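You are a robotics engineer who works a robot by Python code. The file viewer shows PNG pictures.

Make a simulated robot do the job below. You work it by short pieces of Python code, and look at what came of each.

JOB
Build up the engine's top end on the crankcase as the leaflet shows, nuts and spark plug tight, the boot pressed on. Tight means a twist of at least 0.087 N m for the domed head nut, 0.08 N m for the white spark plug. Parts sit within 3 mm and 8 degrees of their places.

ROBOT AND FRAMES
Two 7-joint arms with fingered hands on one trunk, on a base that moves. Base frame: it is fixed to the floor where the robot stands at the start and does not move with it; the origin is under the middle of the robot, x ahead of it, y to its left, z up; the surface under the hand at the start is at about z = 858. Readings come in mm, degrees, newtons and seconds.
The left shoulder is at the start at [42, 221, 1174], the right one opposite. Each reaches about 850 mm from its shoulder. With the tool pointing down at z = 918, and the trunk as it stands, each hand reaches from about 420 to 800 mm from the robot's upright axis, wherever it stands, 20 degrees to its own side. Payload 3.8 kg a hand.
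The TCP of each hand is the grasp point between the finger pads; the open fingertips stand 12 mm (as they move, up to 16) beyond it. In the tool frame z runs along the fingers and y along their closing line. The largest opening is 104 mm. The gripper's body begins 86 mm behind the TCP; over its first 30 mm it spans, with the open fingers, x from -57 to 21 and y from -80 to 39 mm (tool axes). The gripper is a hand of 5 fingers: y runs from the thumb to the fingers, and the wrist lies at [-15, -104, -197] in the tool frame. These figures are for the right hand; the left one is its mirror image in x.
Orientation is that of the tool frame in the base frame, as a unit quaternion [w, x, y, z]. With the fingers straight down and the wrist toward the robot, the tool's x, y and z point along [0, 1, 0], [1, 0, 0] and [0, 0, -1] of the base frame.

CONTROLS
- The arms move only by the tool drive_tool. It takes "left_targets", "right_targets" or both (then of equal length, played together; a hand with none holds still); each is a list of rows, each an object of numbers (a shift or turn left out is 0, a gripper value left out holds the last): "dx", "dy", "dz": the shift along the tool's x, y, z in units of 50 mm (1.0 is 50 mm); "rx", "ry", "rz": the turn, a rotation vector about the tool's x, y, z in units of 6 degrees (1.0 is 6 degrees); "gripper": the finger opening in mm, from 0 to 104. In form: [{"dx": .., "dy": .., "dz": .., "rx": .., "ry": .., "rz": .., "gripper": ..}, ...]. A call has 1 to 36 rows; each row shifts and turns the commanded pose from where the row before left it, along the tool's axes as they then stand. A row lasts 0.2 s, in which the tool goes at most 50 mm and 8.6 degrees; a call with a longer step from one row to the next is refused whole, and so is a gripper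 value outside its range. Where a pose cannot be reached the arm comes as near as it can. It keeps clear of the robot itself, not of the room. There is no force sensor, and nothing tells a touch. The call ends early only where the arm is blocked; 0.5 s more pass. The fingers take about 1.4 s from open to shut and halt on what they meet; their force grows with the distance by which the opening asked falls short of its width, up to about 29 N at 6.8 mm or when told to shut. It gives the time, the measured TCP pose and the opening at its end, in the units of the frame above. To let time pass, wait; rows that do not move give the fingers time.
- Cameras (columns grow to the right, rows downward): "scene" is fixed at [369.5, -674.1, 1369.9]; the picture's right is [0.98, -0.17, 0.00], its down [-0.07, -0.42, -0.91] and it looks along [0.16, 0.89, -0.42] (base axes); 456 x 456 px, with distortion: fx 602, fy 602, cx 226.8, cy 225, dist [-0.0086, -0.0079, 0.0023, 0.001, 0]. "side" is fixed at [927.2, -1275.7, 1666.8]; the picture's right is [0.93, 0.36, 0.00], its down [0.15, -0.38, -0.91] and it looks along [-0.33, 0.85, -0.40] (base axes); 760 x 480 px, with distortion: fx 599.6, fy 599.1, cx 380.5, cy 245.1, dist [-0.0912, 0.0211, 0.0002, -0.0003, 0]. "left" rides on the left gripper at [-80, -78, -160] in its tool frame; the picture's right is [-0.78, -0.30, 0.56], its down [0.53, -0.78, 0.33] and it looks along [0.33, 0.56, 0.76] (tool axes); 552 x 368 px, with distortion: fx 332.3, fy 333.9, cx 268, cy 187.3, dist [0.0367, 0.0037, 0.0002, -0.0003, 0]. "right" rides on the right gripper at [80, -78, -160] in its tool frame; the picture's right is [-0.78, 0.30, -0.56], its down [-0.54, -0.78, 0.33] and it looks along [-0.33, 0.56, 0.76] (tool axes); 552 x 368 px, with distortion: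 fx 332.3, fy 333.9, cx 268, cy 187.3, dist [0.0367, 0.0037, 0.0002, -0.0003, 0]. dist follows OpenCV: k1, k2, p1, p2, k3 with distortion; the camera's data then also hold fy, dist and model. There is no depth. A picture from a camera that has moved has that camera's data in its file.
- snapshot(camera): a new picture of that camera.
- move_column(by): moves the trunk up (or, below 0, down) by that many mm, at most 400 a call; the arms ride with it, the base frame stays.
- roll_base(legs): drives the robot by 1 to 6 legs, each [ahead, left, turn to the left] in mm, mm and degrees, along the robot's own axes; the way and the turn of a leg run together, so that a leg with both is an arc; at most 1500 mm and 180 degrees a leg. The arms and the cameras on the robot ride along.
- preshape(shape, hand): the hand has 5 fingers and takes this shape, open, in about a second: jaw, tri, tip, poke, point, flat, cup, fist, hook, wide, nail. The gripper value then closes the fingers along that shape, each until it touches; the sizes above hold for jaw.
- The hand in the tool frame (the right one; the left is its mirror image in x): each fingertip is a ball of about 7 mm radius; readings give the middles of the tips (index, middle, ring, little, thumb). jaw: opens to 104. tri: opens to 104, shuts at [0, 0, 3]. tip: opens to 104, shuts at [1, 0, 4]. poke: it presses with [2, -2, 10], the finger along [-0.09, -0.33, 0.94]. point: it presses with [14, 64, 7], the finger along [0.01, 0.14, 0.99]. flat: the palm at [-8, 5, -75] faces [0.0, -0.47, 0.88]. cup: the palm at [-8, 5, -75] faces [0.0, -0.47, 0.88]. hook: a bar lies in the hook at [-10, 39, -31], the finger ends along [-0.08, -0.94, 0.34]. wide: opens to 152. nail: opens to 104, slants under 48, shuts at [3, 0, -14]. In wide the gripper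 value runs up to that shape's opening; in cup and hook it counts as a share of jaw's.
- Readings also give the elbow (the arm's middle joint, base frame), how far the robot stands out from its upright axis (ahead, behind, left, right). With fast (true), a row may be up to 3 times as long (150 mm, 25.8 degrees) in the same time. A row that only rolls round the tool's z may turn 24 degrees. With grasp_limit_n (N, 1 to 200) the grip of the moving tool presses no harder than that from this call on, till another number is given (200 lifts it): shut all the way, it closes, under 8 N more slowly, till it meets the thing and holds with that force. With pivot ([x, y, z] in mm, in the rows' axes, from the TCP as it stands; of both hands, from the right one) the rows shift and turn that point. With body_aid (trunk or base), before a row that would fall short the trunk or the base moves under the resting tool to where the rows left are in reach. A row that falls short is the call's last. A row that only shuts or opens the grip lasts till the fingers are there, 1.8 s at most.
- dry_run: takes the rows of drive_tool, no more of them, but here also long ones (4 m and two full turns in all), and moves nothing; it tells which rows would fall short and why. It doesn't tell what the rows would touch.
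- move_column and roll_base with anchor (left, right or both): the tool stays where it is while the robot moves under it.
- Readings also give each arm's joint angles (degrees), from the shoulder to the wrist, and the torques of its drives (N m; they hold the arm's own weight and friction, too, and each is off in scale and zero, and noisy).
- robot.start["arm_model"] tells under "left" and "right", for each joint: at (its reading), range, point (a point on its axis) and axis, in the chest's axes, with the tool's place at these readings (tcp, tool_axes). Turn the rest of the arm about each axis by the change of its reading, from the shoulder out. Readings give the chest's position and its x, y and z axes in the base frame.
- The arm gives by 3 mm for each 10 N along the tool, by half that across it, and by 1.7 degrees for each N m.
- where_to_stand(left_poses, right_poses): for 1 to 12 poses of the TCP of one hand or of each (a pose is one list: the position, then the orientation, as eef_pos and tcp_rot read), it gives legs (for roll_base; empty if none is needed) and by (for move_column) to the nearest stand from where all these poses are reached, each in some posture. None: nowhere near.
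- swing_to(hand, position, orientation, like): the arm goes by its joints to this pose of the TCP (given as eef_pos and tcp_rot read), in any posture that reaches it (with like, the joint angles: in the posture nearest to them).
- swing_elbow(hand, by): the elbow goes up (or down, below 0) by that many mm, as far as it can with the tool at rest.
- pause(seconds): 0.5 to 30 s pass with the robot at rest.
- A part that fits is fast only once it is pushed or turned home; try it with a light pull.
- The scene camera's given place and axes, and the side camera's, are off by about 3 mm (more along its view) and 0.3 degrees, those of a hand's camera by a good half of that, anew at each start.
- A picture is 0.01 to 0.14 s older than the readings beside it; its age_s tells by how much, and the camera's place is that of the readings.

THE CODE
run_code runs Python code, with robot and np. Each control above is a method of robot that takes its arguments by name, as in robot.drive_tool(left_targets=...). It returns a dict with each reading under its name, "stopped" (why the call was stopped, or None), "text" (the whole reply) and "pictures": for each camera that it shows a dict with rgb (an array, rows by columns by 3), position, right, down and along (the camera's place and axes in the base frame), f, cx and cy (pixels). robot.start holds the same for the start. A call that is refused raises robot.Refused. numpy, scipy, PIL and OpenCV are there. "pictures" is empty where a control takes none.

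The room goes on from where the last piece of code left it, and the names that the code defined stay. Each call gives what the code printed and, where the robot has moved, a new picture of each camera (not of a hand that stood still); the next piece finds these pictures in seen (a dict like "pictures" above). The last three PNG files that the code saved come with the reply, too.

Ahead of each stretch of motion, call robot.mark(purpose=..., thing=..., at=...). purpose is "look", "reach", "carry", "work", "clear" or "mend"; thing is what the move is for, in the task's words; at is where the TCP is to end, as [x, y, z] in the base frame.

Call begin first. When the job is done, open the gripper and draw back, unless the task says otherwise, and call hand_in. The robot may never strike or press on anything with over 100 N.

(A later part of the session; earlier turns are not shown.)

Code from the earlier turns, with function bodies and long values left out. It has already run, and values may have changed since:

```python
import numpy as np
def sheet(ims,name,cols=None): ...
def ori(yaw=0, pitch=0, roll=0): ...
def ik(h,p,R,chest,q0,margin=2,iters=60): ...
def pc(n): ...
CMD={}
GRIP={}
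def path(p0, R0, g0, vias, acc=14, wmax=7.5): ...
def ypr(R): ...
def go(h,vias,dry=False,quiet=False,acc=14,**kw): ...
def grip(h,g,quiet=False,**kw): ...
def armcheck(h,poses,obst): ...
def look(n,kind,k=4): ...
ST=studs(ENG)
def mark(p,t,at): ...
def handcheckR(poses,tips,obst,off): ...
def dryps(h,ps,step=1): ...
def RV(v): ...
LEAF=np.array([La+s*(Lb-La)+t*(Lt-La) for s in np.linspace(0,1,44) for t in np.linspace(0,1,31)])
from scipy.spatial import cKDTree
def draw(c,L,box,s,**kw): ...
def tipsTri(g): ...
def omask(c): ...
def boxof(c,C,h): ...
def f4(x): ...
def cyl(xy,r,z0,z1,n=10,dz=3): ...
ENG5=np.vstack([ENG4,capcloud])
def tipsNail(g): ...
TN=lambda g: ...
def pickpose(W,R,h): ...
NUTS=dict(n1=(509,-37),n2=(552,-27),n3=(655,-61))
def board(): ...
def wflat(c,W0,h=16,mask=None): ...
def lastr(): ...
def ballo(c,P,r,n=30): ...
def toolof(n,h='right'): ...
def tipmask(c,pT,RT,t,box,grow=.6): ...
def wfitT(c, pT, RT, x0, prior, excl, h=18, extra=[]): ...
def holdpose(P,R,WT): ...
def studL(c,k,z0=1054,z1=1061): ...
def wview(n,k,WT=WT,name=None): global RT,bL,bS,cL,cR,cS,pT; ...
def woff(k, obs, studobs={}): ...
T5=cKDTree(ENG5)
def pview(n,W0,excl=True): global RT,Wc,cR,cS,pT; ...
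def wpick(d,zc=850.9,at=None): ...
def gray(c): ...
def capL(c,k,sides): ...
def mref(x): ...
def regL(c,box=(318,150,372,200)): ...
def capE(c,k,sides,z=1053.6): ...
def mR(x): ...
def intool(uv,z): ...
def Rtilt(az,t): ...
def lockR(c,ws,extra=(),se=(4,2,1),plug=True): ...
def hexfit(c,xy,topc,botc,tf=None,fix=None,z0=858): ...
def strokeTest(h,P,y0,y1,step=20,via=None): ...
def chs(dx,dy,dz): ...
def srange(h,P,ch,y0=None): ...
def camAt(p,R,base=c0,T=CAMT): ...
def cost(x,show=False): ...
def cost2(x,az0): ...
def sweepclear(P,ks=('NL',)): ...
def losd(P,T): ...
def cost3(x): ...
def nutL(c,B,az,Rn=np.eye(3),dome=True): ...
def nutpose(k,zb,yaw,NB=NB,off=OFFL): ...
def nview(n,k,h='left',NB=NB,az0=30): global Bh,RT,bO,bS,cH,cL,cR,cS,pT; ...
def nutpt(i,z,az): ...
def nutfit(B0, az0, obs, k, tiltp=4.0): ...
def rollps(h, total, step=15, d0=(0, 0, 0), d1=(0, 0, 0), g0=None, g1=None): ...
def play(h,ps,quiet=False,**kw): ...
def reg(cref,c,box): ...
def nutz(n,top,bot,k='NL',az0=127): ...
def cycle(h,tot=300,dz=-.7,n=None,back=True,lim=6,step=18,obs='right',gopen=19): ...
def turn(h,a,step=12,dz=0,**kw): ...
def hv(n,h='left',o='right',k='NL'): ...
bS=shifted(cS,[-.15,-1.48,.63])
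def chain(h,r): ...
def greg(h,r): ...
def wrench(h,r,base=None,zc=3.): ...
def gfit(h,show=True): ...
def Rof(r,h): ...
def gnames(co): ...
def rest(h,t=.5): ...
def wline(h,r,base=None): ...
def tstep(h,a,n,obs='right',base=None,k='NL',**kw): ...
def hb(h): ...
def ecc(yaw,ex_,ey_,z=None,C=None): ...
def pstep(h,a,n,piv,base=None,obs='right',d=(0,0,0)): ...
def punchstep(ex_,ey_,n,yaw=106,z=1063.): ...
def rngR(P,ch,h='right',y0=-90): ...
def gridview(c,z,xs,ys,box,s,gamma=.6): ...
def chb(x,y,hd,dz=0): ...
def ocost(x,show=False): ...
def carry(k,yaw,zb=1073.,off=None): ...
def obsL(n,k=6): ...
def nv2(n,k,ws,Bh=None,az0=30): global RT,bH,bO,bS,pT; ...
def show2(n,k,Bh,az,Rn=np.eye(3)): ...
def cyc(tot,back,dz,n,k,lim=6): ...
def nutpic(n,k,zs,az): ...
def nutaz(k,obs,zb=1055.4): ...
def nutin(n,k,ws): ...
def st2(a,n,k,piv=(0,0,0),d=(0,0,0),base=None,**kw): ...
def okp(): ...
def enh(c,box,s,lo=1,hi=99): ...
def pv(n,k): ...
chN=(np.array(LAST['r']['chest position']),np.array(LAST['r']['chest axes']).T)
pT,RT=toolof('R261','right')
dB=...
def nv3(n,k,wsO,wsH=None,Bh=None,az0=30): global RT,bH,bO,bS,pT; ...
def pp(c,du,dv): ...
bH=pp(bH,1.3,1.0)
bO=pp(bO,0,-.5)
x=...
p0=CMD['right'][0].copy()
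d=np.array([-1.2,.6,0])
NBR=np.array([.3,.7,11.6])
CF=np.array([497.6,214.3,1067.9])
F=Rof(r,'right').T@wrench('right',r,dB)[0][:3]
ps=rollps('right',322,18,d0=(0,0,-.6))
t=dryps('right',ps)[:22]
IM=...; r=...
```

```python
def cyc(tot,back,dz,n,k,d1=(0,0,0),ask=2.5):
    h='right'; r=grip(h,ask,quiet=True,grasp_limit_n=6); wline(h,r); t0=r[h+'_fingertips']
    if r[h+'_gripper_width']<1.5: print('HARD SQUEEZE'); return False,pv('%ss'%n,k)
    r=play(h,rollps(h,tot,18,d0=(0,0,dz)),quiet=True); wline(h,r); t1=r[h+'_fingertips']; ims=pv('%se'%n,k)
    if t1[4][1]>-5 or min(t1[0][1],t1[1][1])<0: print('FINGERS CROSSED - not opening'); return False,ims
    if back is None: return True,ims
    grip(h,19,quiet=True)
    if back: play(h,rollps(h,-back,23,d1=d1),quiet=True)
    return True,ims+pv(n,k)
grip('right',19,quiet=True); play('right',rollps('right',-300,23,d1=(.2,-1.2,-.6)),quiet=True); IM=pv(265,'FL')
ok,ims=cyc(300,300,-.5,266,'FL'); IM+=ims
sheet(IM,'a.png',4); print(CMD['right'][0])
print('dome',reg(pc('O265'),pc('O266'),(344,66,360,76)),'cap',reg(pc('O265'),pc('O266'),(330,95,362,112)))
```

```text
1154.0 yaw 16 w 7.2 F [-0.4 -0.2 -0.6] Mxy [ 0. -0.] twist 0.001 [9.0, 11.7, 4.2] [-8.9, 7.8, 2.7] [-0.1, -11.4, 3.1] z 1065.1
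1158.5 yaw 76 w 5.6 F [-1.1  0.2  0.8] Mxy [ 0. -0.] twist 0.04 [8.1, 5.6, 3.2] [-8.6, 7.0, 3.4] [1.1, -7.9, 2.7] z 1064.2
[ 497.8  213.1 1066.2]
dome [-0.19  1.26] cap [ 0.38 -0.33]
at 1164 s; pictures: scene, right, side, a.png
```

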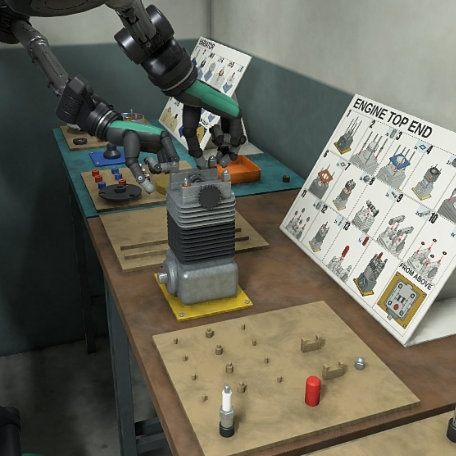

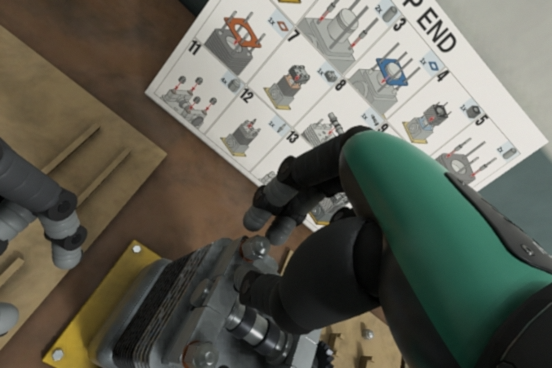

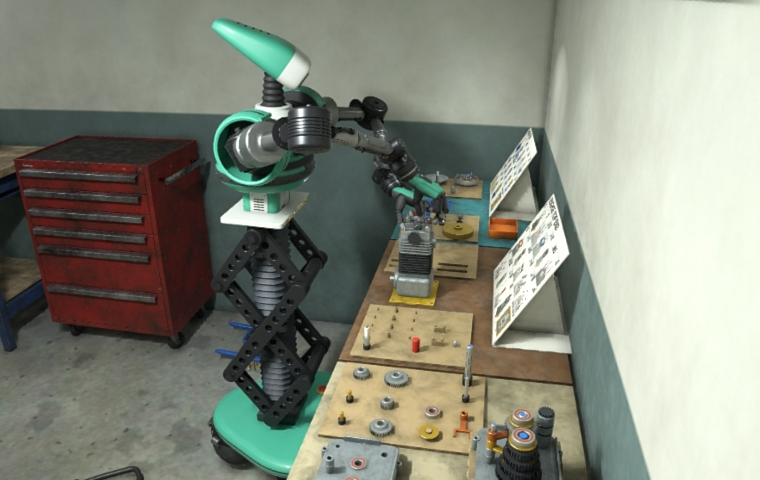

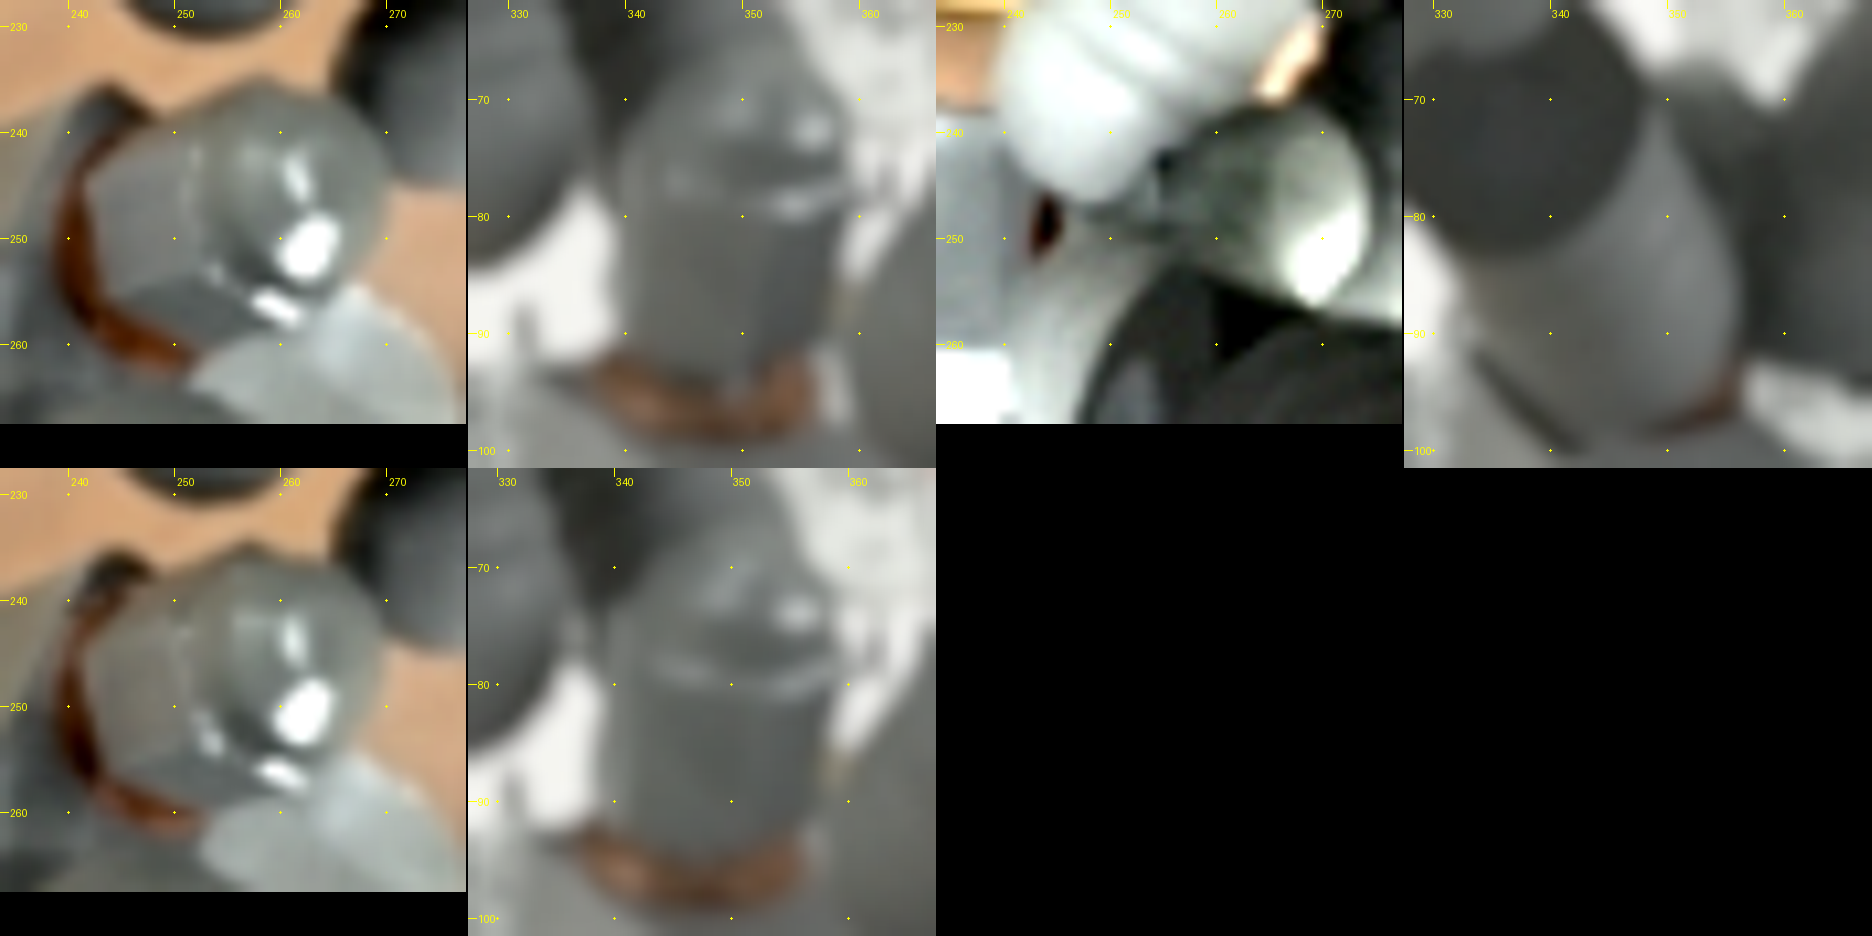

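```python
IM=[]
for n,dz in ((267,-.3),(268,-.2)):
    ok,ims=cyc(300,300,dz,n,'FL'); IM+=ims
    if not ok: break
    print('dome',reg(pc('O265'),pc('O%d'%n),(344,66,360,76)),'cap',reg(pc('O265'),pc('O%d'%n),(330,95,362,112)))
sheet(IM,'a.png',4); print(CMD['right'][0])
```

```text
1165.0 yaw 16 w 8.8 F [-0.6 -0.8  0.4] Mxy [ 0. -0.] twist 0.019 [8.7, 10.2, 4.6] [-8.7, 9.6, 2.9] [1.2, -12.1, 2.3] z 1064.9
1169.5 yaw 76 w 3.0 F [ 5.2 -1.9  0.7] Mxy [0. 0.] twist 0.008 [8.8, 7.4, 4.2] [-9.0, 6.1, 2.2] [-2.2, -8.6, 1.7] z 1065.3
dome [-0.68  2.3 ] cap [ 1.29 -0.61]
1175.6 yaw 16 w 4.0 F [-0.5 -0.  -0.3] Mxy [-0. -0.] twist -0.039 [8.5, 8.1, 4.3] [-8.5, 9.1, 3.0] [0.3, -10.3, 3.3] z 1065.3
1180.1 yaw 76 w 1.4 F [-0.3  0.9  1.4] Mxy [0. 0.] twist -0.064 [8.9, 5.1, 4.4] [-9.5, 6.8, 2.7] [0.2, -7.3, 2.2] z 1065.2
dome [-0.91  3.52] cap [ 0.64 -0.55]
[ 497.8  213.1 1065.7]
at 1186 s; pictures: scene, side, a.png
```

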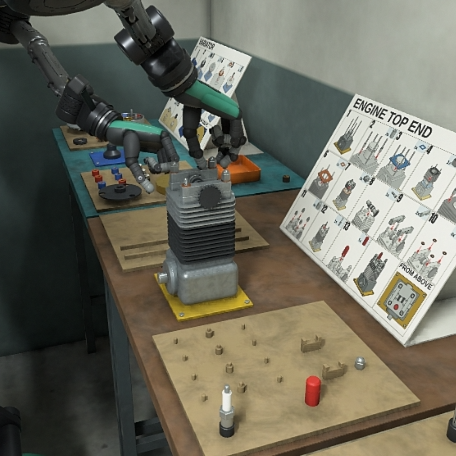

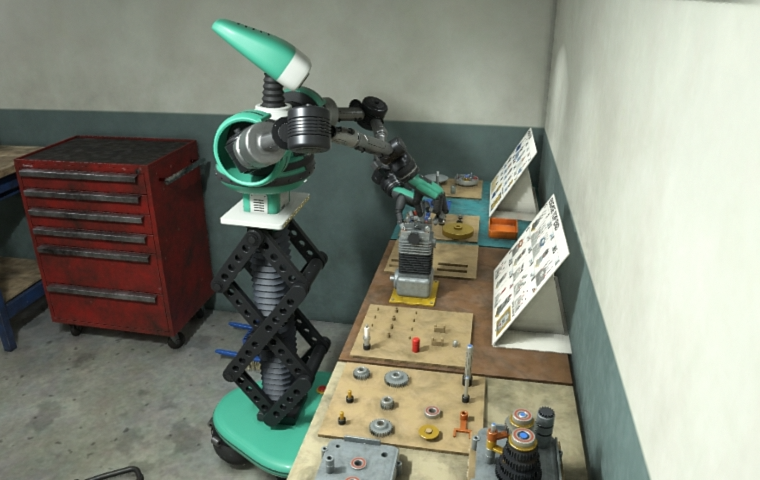

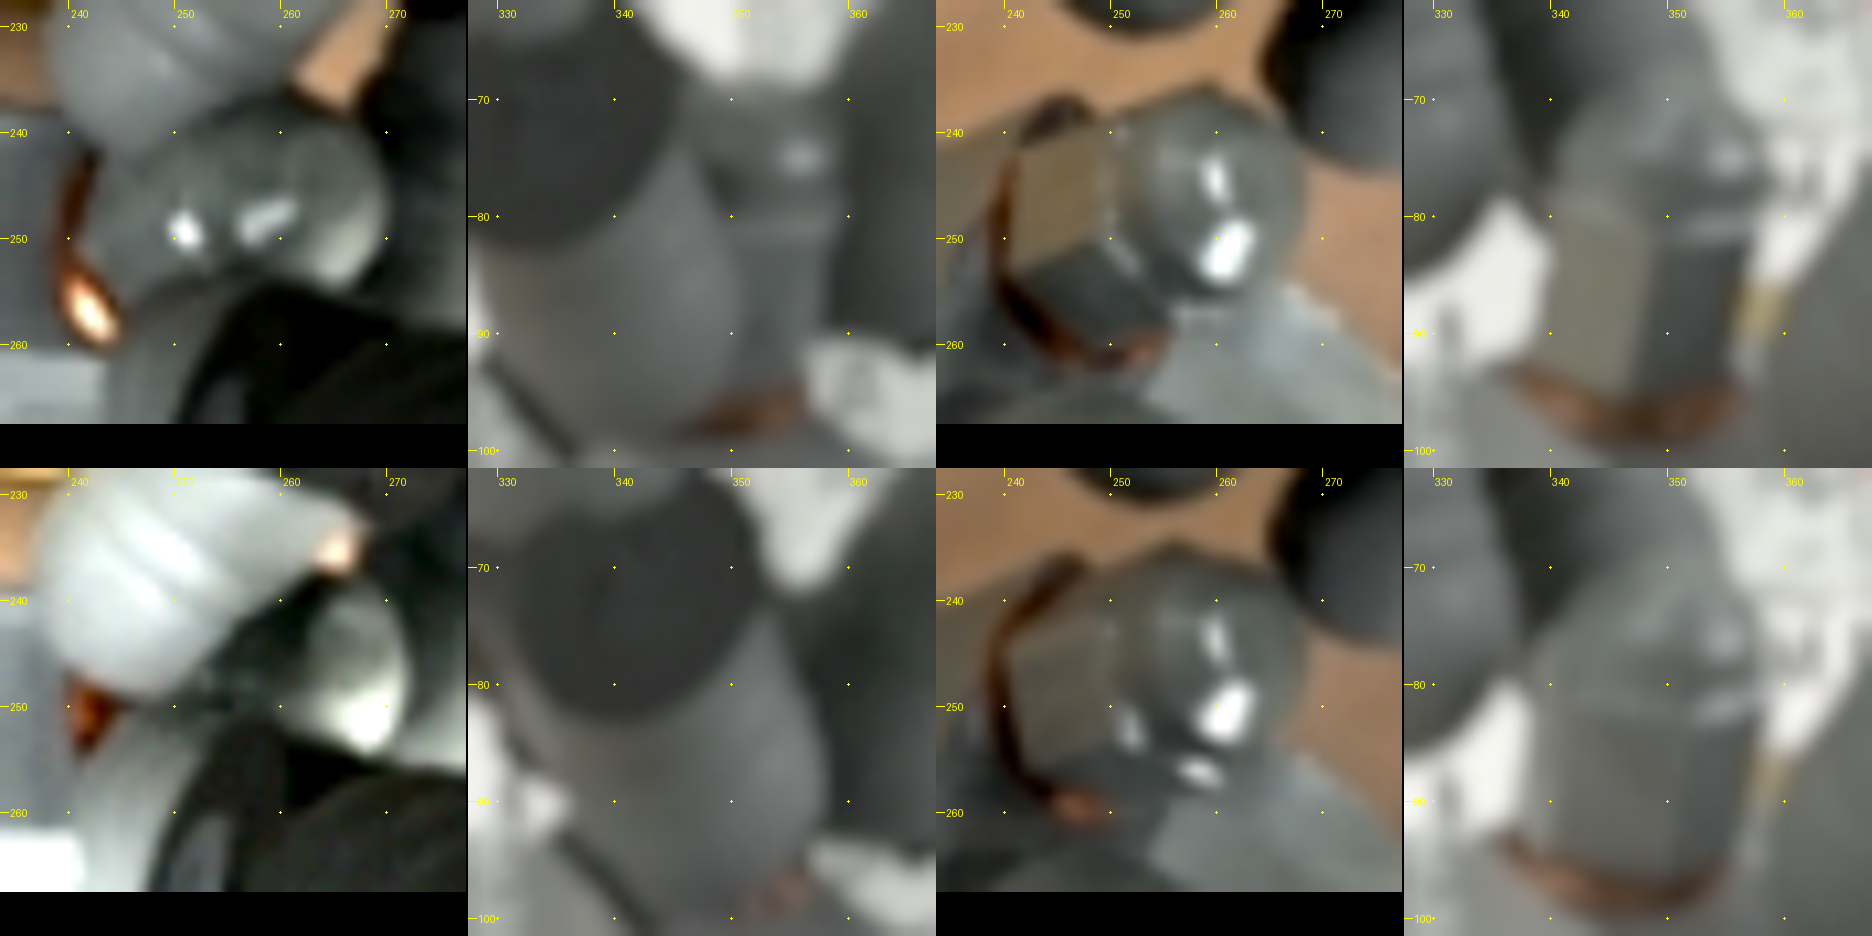

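```python
r=grip('right',2.5,quiet=True,grasp_limit_n=6); wline('right',r); IM=pv('269a','FL')
if r['right_gripper_width']>1.5:
    r=play('right',rollps('right',130,16),quiet=True); wline('right',r); IM+=pv('269b','FL')
    t=r['right_fingertips']
    if min(t[0][1],t[1][1])>3:
        r=play('right',rollps('right',50,12),quiet=True); wline('right',r); IM+=pv('269c','FL')
sheet(IM[::2]+IM[1::2],'a.png',len(IM)//2); print(CMD['right'][0],ypr(CMD['right'][1]))
```

```text
1191.4 yaw 16 w 4.0 F [-1.  -0.2 -1. ] Mxy [0.01 0.  ] twist -0.026 [9.3, 6.7, 2.4] [-9.1, 6.8, 2.3] [0.0, -8.2, 1.6] z 1065.2
1194.2 yaw -114 w 1.1 F [ 2.1 -0.2 -1. ] Mxy [0. 0.] twist 0.057 [8.7, 6.1, 3.9] [-9.1, 6.7, 4.5] [-2.6, -9.9, 2.8] z 1065.6
1196.1 yaw -164 w 0.3 F [-0.6  1.  -0. ] Mxy [ 0. -0.] twist -0.049 [8.7, 6.1, 3.9] [-9.1, 6.7, 4.5] [0.8, -11.4, 3.8] z 1065.1
[ 497.8  213.1 1065.7] [-164.    0.    0.]
at 1196 s; pictures: scene, right, side, a.png
```

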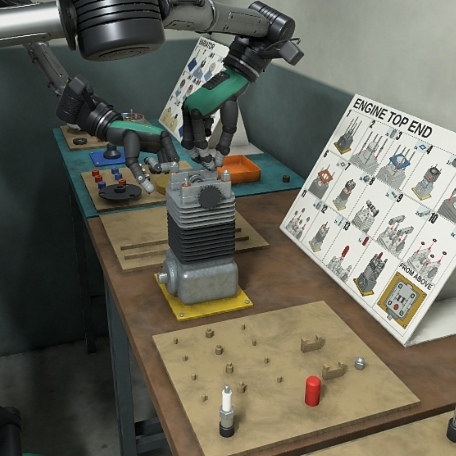

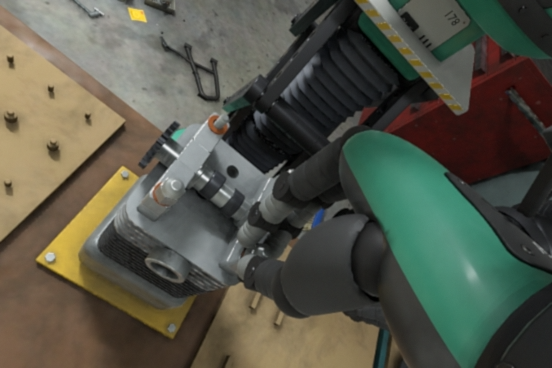

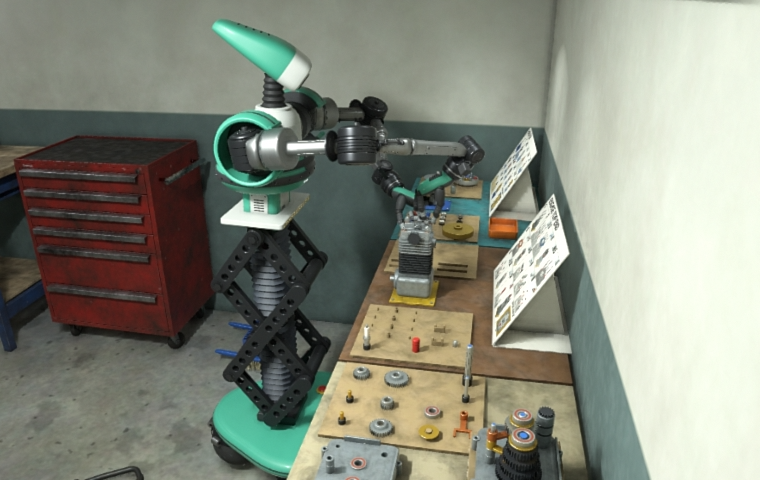

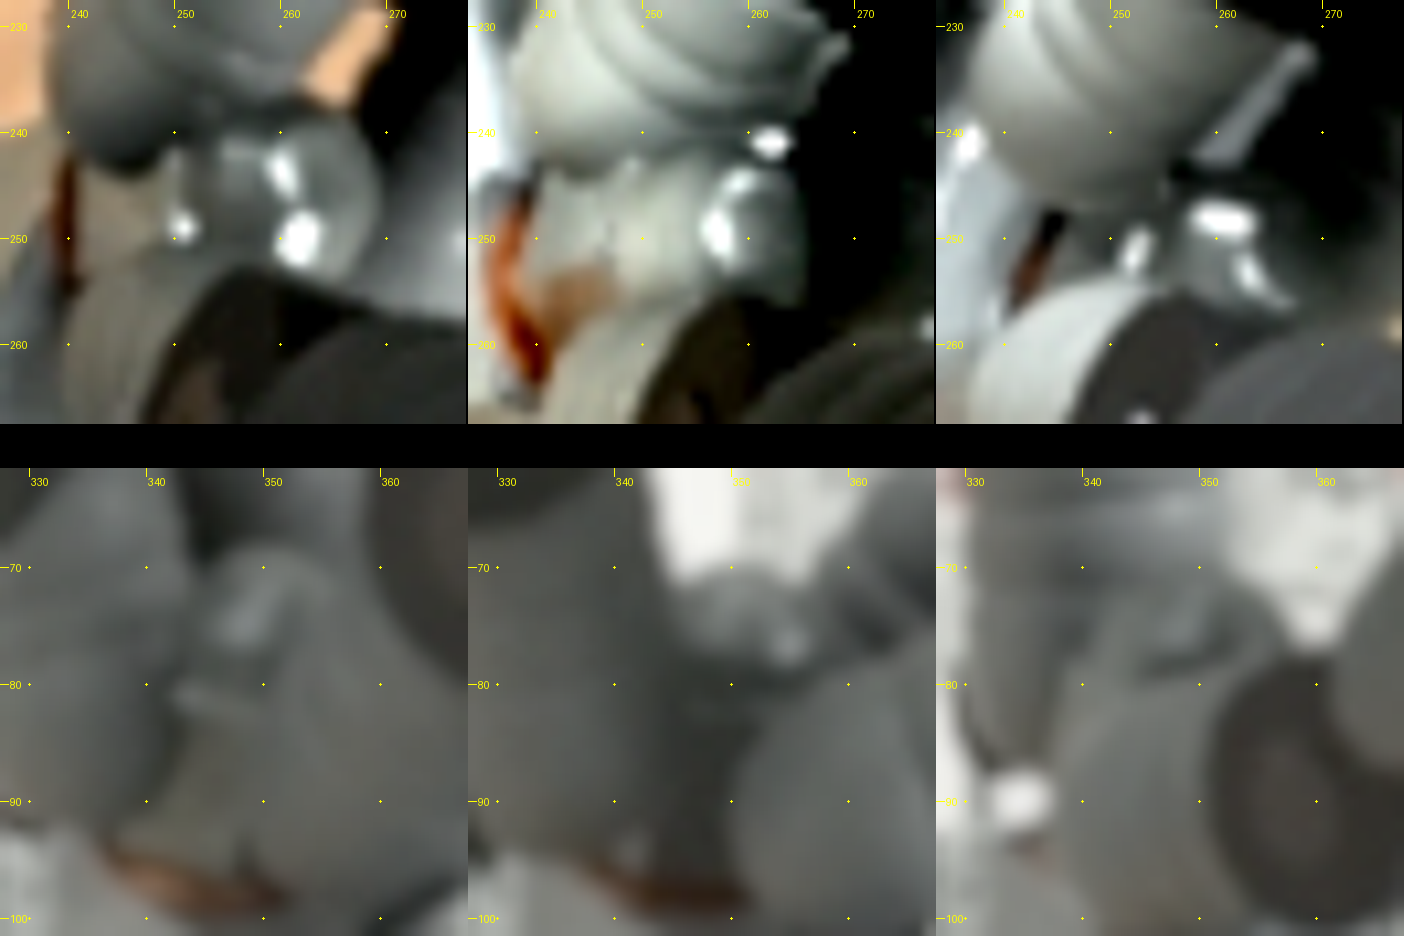

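```python
ENG6=np.vstack([ENG5]+[cyl(ST[k],7,1055,1070) for k in('NL','FR','FL')])
NUTS.pop('n3',None); OB=board(); N3=np.array([655.5,-61.3,858.]); OA=np.vstack([ENG6,LEAF,OB])
for y in (5,-25,-55):
    R=ori(y,0); p=N3+[0,0,12]-R@[0,.9,0]; q,e=ik('right',p,R,chN,np.array([90.1,79.6,-122.8,105.2,-108.5,19.6,-168.8]),2,200)
    print(y,[handcheckR([(p,R,0)],tipsTri(g),OB,np.zeros(3))[0] for g in(16,30)],'leaf',handcheckR([(p,R,0)],tipsTri(20),LEAF,np.zeros(3))[:3],'cam',round(cKDTree(OA).query(p+R@[80,-78,-160])[0]),'wrist',round(T5.query(p+R@[-15,-104,-197])[0]),q.round(),round(e,1))
p=CMD['right'][0].copy(); R=ori(-55,0); offR=np.array([2.2,2.6,-2.]); tg=N3+[0,0,12]-R@[0,.9,0]
vi=[dict(p=p+[0,0,36],g=20,v=14),dict(p=np.array([570,80,1105.]),R=ori(-95,0),v=36),dict(p=np.array([640,-45,990.]),R=R,v=36),dict(p=tg-offR+[0,0,30],v=16)]
ps=path(*CMD['right'],20,vi); print(len(ps),handcheckR(ps[3:],tipsTri(20),OA,offR),dryps('right',ps)[:60]); armcheck('right',ps,np.vstack([ENG6,LEAF]))
```

```text
5 [np.float64(-8.7), np.float64(-8.5)] leaf (np.float64(61.4), 0, 1) cam 140 wrist 225 [  85.   57. -116.   76. -118.   27. -131.] 0.0
-25 [np.float64(0.6), np.float64(2.7)] leaf (np.float64(68.2), 0, 1) cam 137 wrist 173 [  80.   53. -108.   77. -134.   51.  -94.] 0.0
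-55 [np.float64(9.9), np.float64(10.7)] leaf (np.float64(79.0), 0, 2) cam 137 wrist 145 [  77.   44. -103.   68. -131.   71.  -73.] 0.0
25 (np.float64(18.5), 21, 19, array([635., -63., 878.])) every row is in reach
right fingertips at the last pose, as 
{'fore': 108, 'wrist': 111, 'cam': 125, 'upper': 228} q [ 103.   36. -143.   73. -107.   59.  -65.] e 0.2
at 1196 s; pictures: scene, side
```

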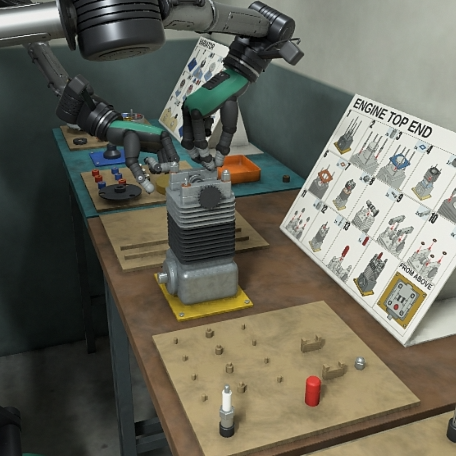

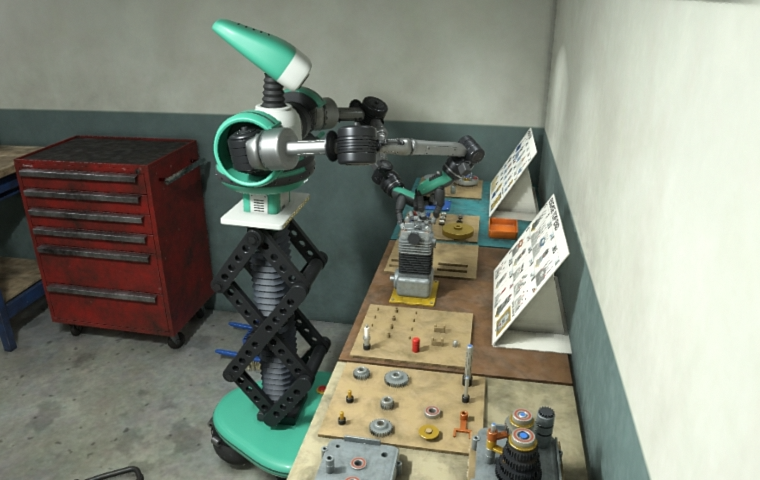

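```python
mark('clear','domed head nut',p+[0,0,36]); grip('right',20,quiet=True)
vi[-1]=dict(p=tg-offR+[0,0,36],g=24,v=20); vi.append(dict(p=tg-offR+[0,0,8],v=8)); mark('reach','domed head nut',tg)
r=go('right',vi); wline('right',r)
cR=look('R270','right',5); pT,RT=toolof('R270','right'); print('nut in tool',(RT.T@(N3-pT)).round(1),pT)
b,s_=obsL('O270',8); M=np.array([*ST['FL'],1063.])
sheet([draw(cR,[],(215,220,285,290),9,gamma=.7),draw(cR,nutL(cR,N3,35),(215,220,285,290),9,gamma=.7),draw(b,[],tuple(boxof(b,M,20)),14,gamma=.6)],'a.png',3)
```

```text
right t 1202.9 cmd [652.78 -63.16 880.  ] read-cmd [ 2.72  6.06 -2.  ] rot [ 0.54 -0.19  0.28] ypr [-54.72   0.33   0.47] w 21.5 stop None
   q [90.4, 40.9, -124.0, 69.4, -119.0, 64.4, -67.9] tq [14.99, -1.49, 3.95, -2.81, -0.66, 0.27, -0.03] chest [-5.3, 208.9, 1274.4]
   tips [[9.0, 18.7, 3.9], [-9.3, 19.0, 4.5], [-24.6, -7.6, -56.3], [-35.9, -7.9, -61.9], [-0.9, -19.8, 4.0]]
1202.9 yaw -55 w 21.5 F [ 0.4  0.2 -0.5] Mxy [-0.  0.] twist 0.04 [9.0, 18.7, 3.9] [-9.3, 19.0, 4.5] [-0.9, -19.8, 4.0] z 878.0
nut in tool [-1.4  1.5 21.4] [655.67 -59.37 879.4 ]
at 1203 s; pictures: scene, right, side, a.png
```

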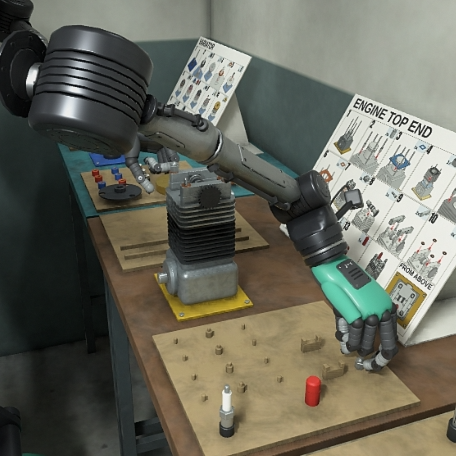

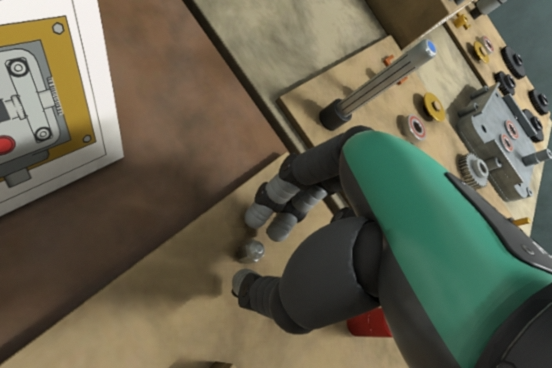

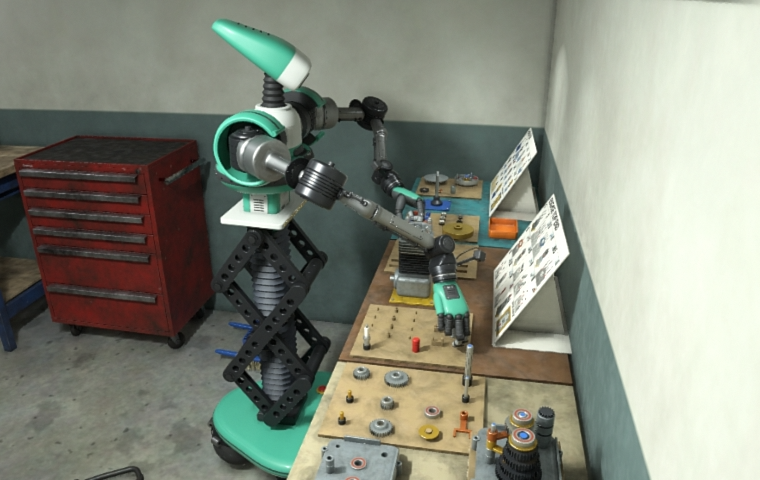

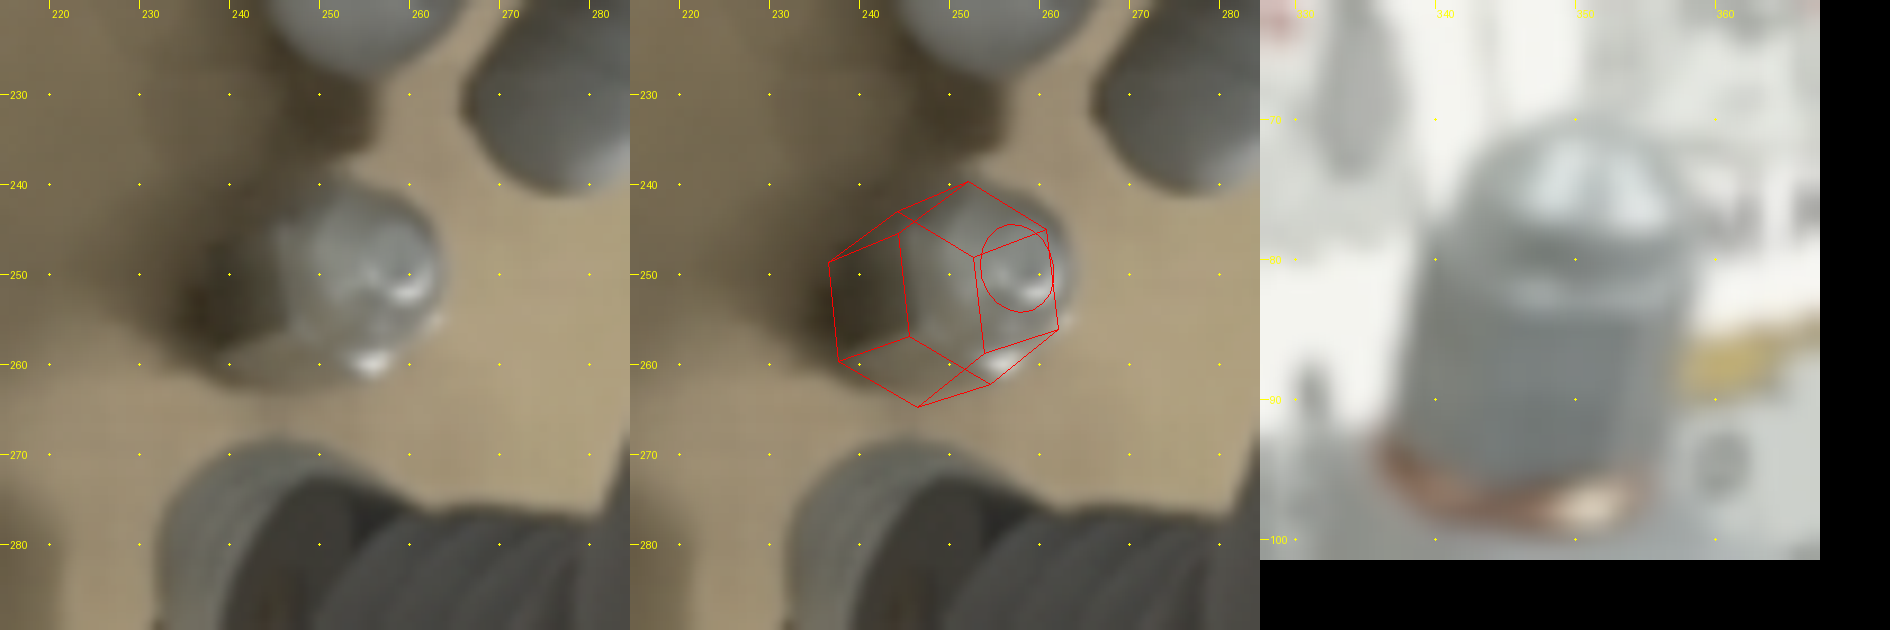

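```python
R=CMD['right'][1]; d=R@[-1.4,1.1,0]
go('right',[dict(p=CMD['right'][0]+d+[0,0,-8.6],g=20,v=4)],quiet=True)
r=grip('right',2.5,quiet=True,grasp_limit_n=6); wline('right',r)
cR=look('R271','right',5); pT,RT=toolof('R271','right'); print('nut in tool',(RT.T@(N3-pT)).round(1),pT)
sheet([draw(cR,[],(225,215,295,285),9,gamma=.7),draw(cR,nutL(cR,N3,35),(225,215,295,285),9,gamma=.7)],'a.png',2)
```

```text
1205.1 yaw -55 w 7.0 F [-0.  -0.3 -0.2] Mxy [-0.  0.] twist 0.018 [8.6, 9.3, 4.2] [-8.7, 9.7, 2.6] [-0.1, -9.3, 1.5] z 870.3
nut in tool [ 1.7  2.2 13.5] [652.8  -60.55 871.51]
at 1205 s; pictures: scene, right, side, a.png
```

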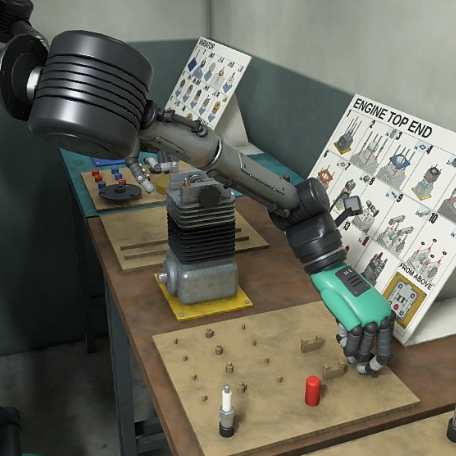

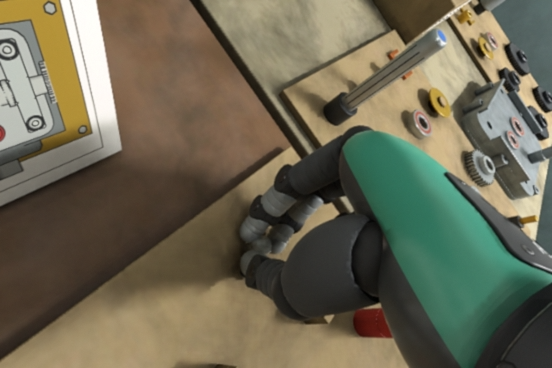

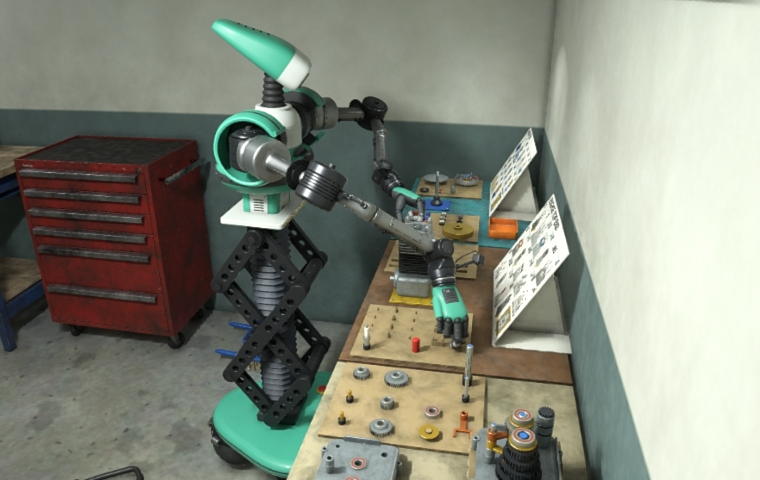

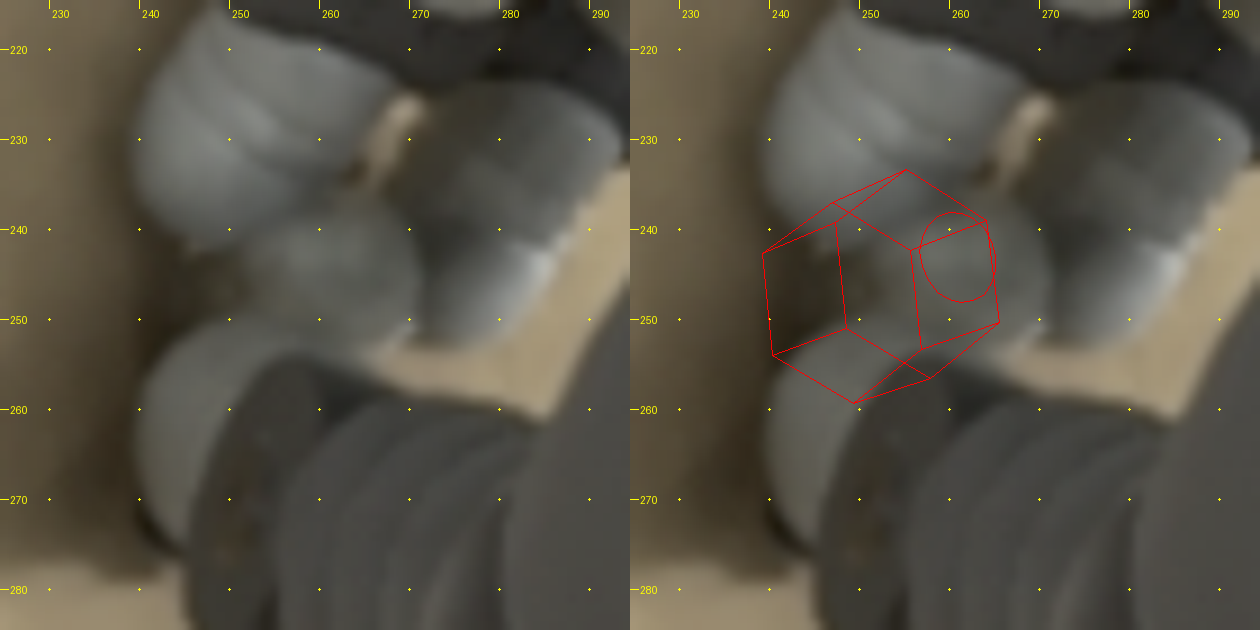

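```python
NBR=np.array([0,1.7,11.]); offR=np.array([.6,1.9,.3]); p0=CMD['right'][0].copy(); R=ori(38,0); p=np.array([*ST['NR'],1072.5])-R@NBR-offR
vi=[dict(p=p0+[0,0,2.4],v=1.2),dict(p=p0+[0,0,36],v=14),dict(p=np.array([570,-15,1020.]),R=ori(-18,0),v=34),dict(p=np.array([478,82,1106.]),R=ori(28,0),v=30),dict(p=p+[3,-14,15],R=R,v=18),dict(p=p,v=8)]
ps=path(*CMD['right'],GRIP['right'],vi); ck=handcheckR(ps[6:],tipsTri(5),OA,offR); print(len(ps),ck,dryps('right',ps)[:40]); armcheck('right',ps,np.vstack([ENG6,LEAF]))
print('nut clearance',min(cKDTree(ENG6).query(q[0]+offR+[0,0,-9])[0] for q in ps[:-3]))
if ck[0]>3:
    mark('carry','domed head nut',p); r=go('right',vi); r=rest('right'); dB=wline('right',r); nv3(272,'NR',['NR'],az0=30)
```

```text
23 (np.float64(12.0), 16, 2, array([ 450.,  147., 1062.])) every row is in reach
right fingertips a
{'fore': 102, 'wrist': 105, 'cam': 87, 'upper': 282} q [ 123.   68. -121.  133. -108.   52. -136.] e 0.2
nut clearance 30.973838197298182
right t 1210.1 cmd [ 447.62  141.07 1083.2 ] read-cmd [-0.22  2.73 -2.5 ] rot [ 0.1  -0.05  0.3 ] ypr [38.3  -0.1   0.05] w 6.5 stop None
   q [118.6, 68.8, -116.6, 132.4, -108.8, 53.1, -136.4] tq [8.01, -4.35, 5.71, -1.96, -0.38, -0.6, -0.09] chest [-4.8, 209.0, 1273.1]
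   tips [[8.6, 9.3, 4.2], [-8.7, 9.7, 2.6], [-24.9, -4.6, -64.7], [-36.5, -6.0, -69.7], [-0.2, -8.8, 2.2]]
1210.6 yaw 38 w 6.5 F [-0.1 -0.1 -0.2] Mxy [-0.  0.] twist -0.017 [8.6, 9.3, 4.2] [-8.7, 9.7, 2.6] [-0.2, -8.8, 2.2] z 1081.0
fit [-0.32  1.78  1.31  0.01 -0.02 -0.01] sd [0.92 1.06 0.88 0.12 0.12 0.12]
 line res [-0.09, -0.12]
tool [ 448.3   143.41 1082.57] off [ 0.67  2.34 -0.63]
pred [0.09 0.49 5.98]
at 1211 s; pictures: scene, right, side, n272.png
```

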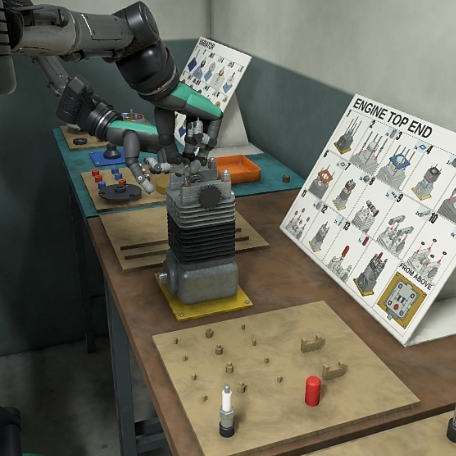

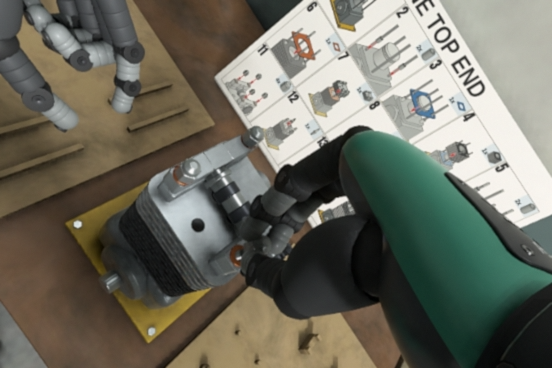

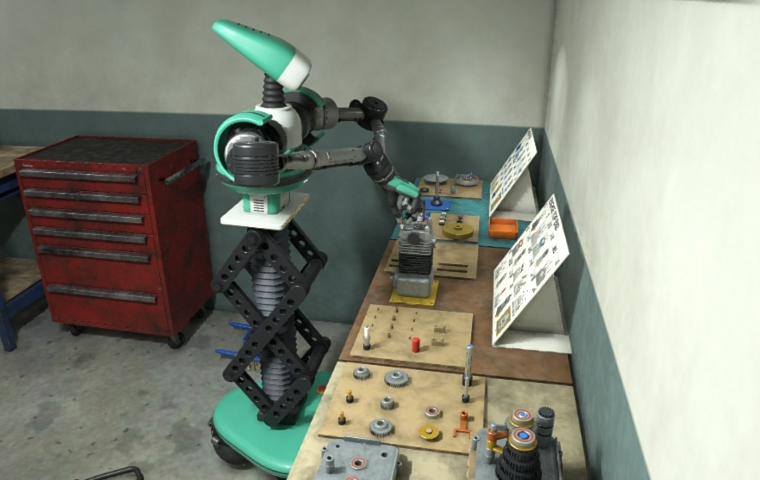

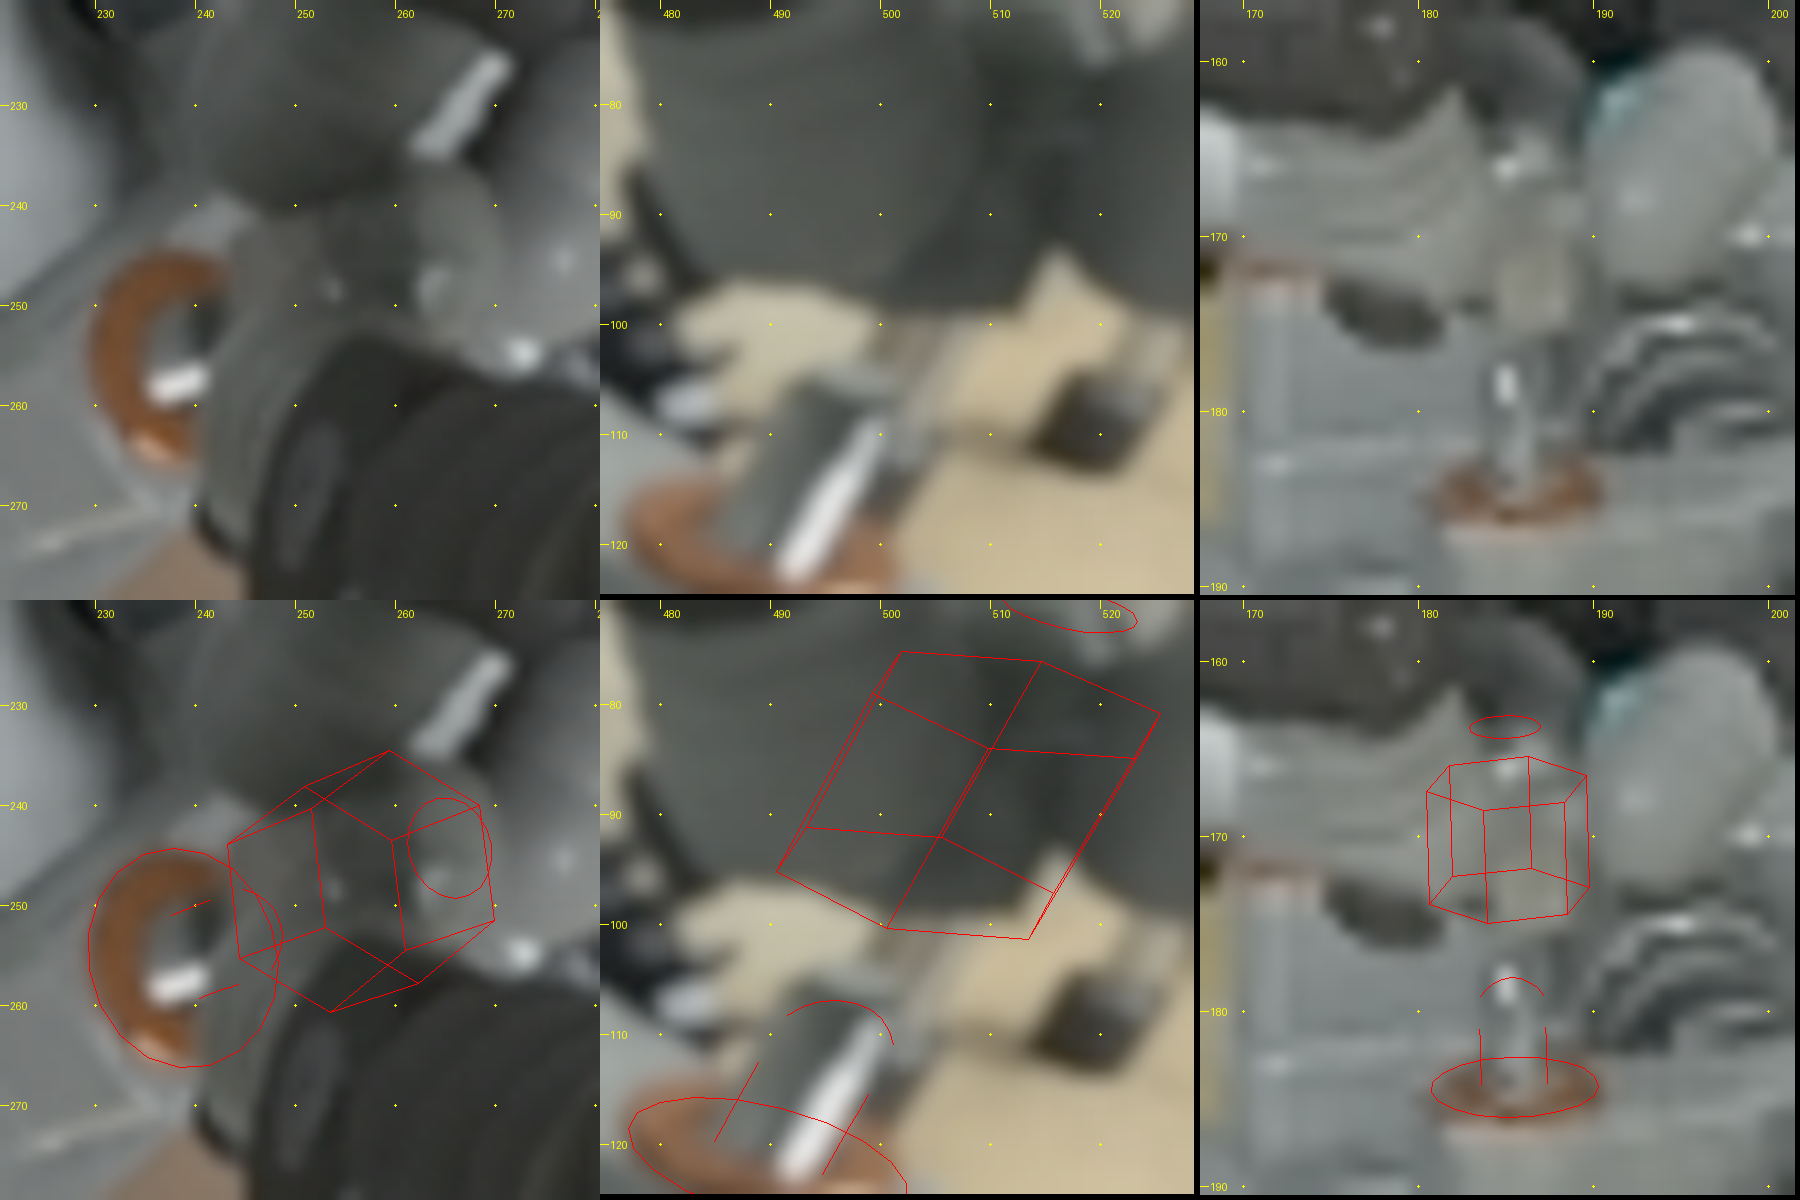

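```python
bO=pp(bO,-.4,-.7); bH=pp(bH,.2,-.3)
x=nutfit(pT+RT@NBR,68,[(bO,(500.5,99.3),0),(bO,(512.7,99.8),0),(bH,(266.3,243),None),(bH,(243,243),0),(bS,(184.8,175.4),0)],'NR',tiltp=3)
print('in tool',RT.T@(x[:3]-pT)); show2(272,'NR',x[:3],x[3],RV([x[4],x[5],0]))
```

```text
nut bottom - tip [0.42 1.29 6.16] az 74.7 tilt [1.7 0.9] sd [0.26 0.36 0.28 2.87 1.54 1.82] res [-0.1  0.  -0.1  0.2  0.  -0.   0.2  0.2 -0.2 -0.6]
in tool [ 0.42  2.46 10.83]
at 1211 s; pictures: n272.png
```

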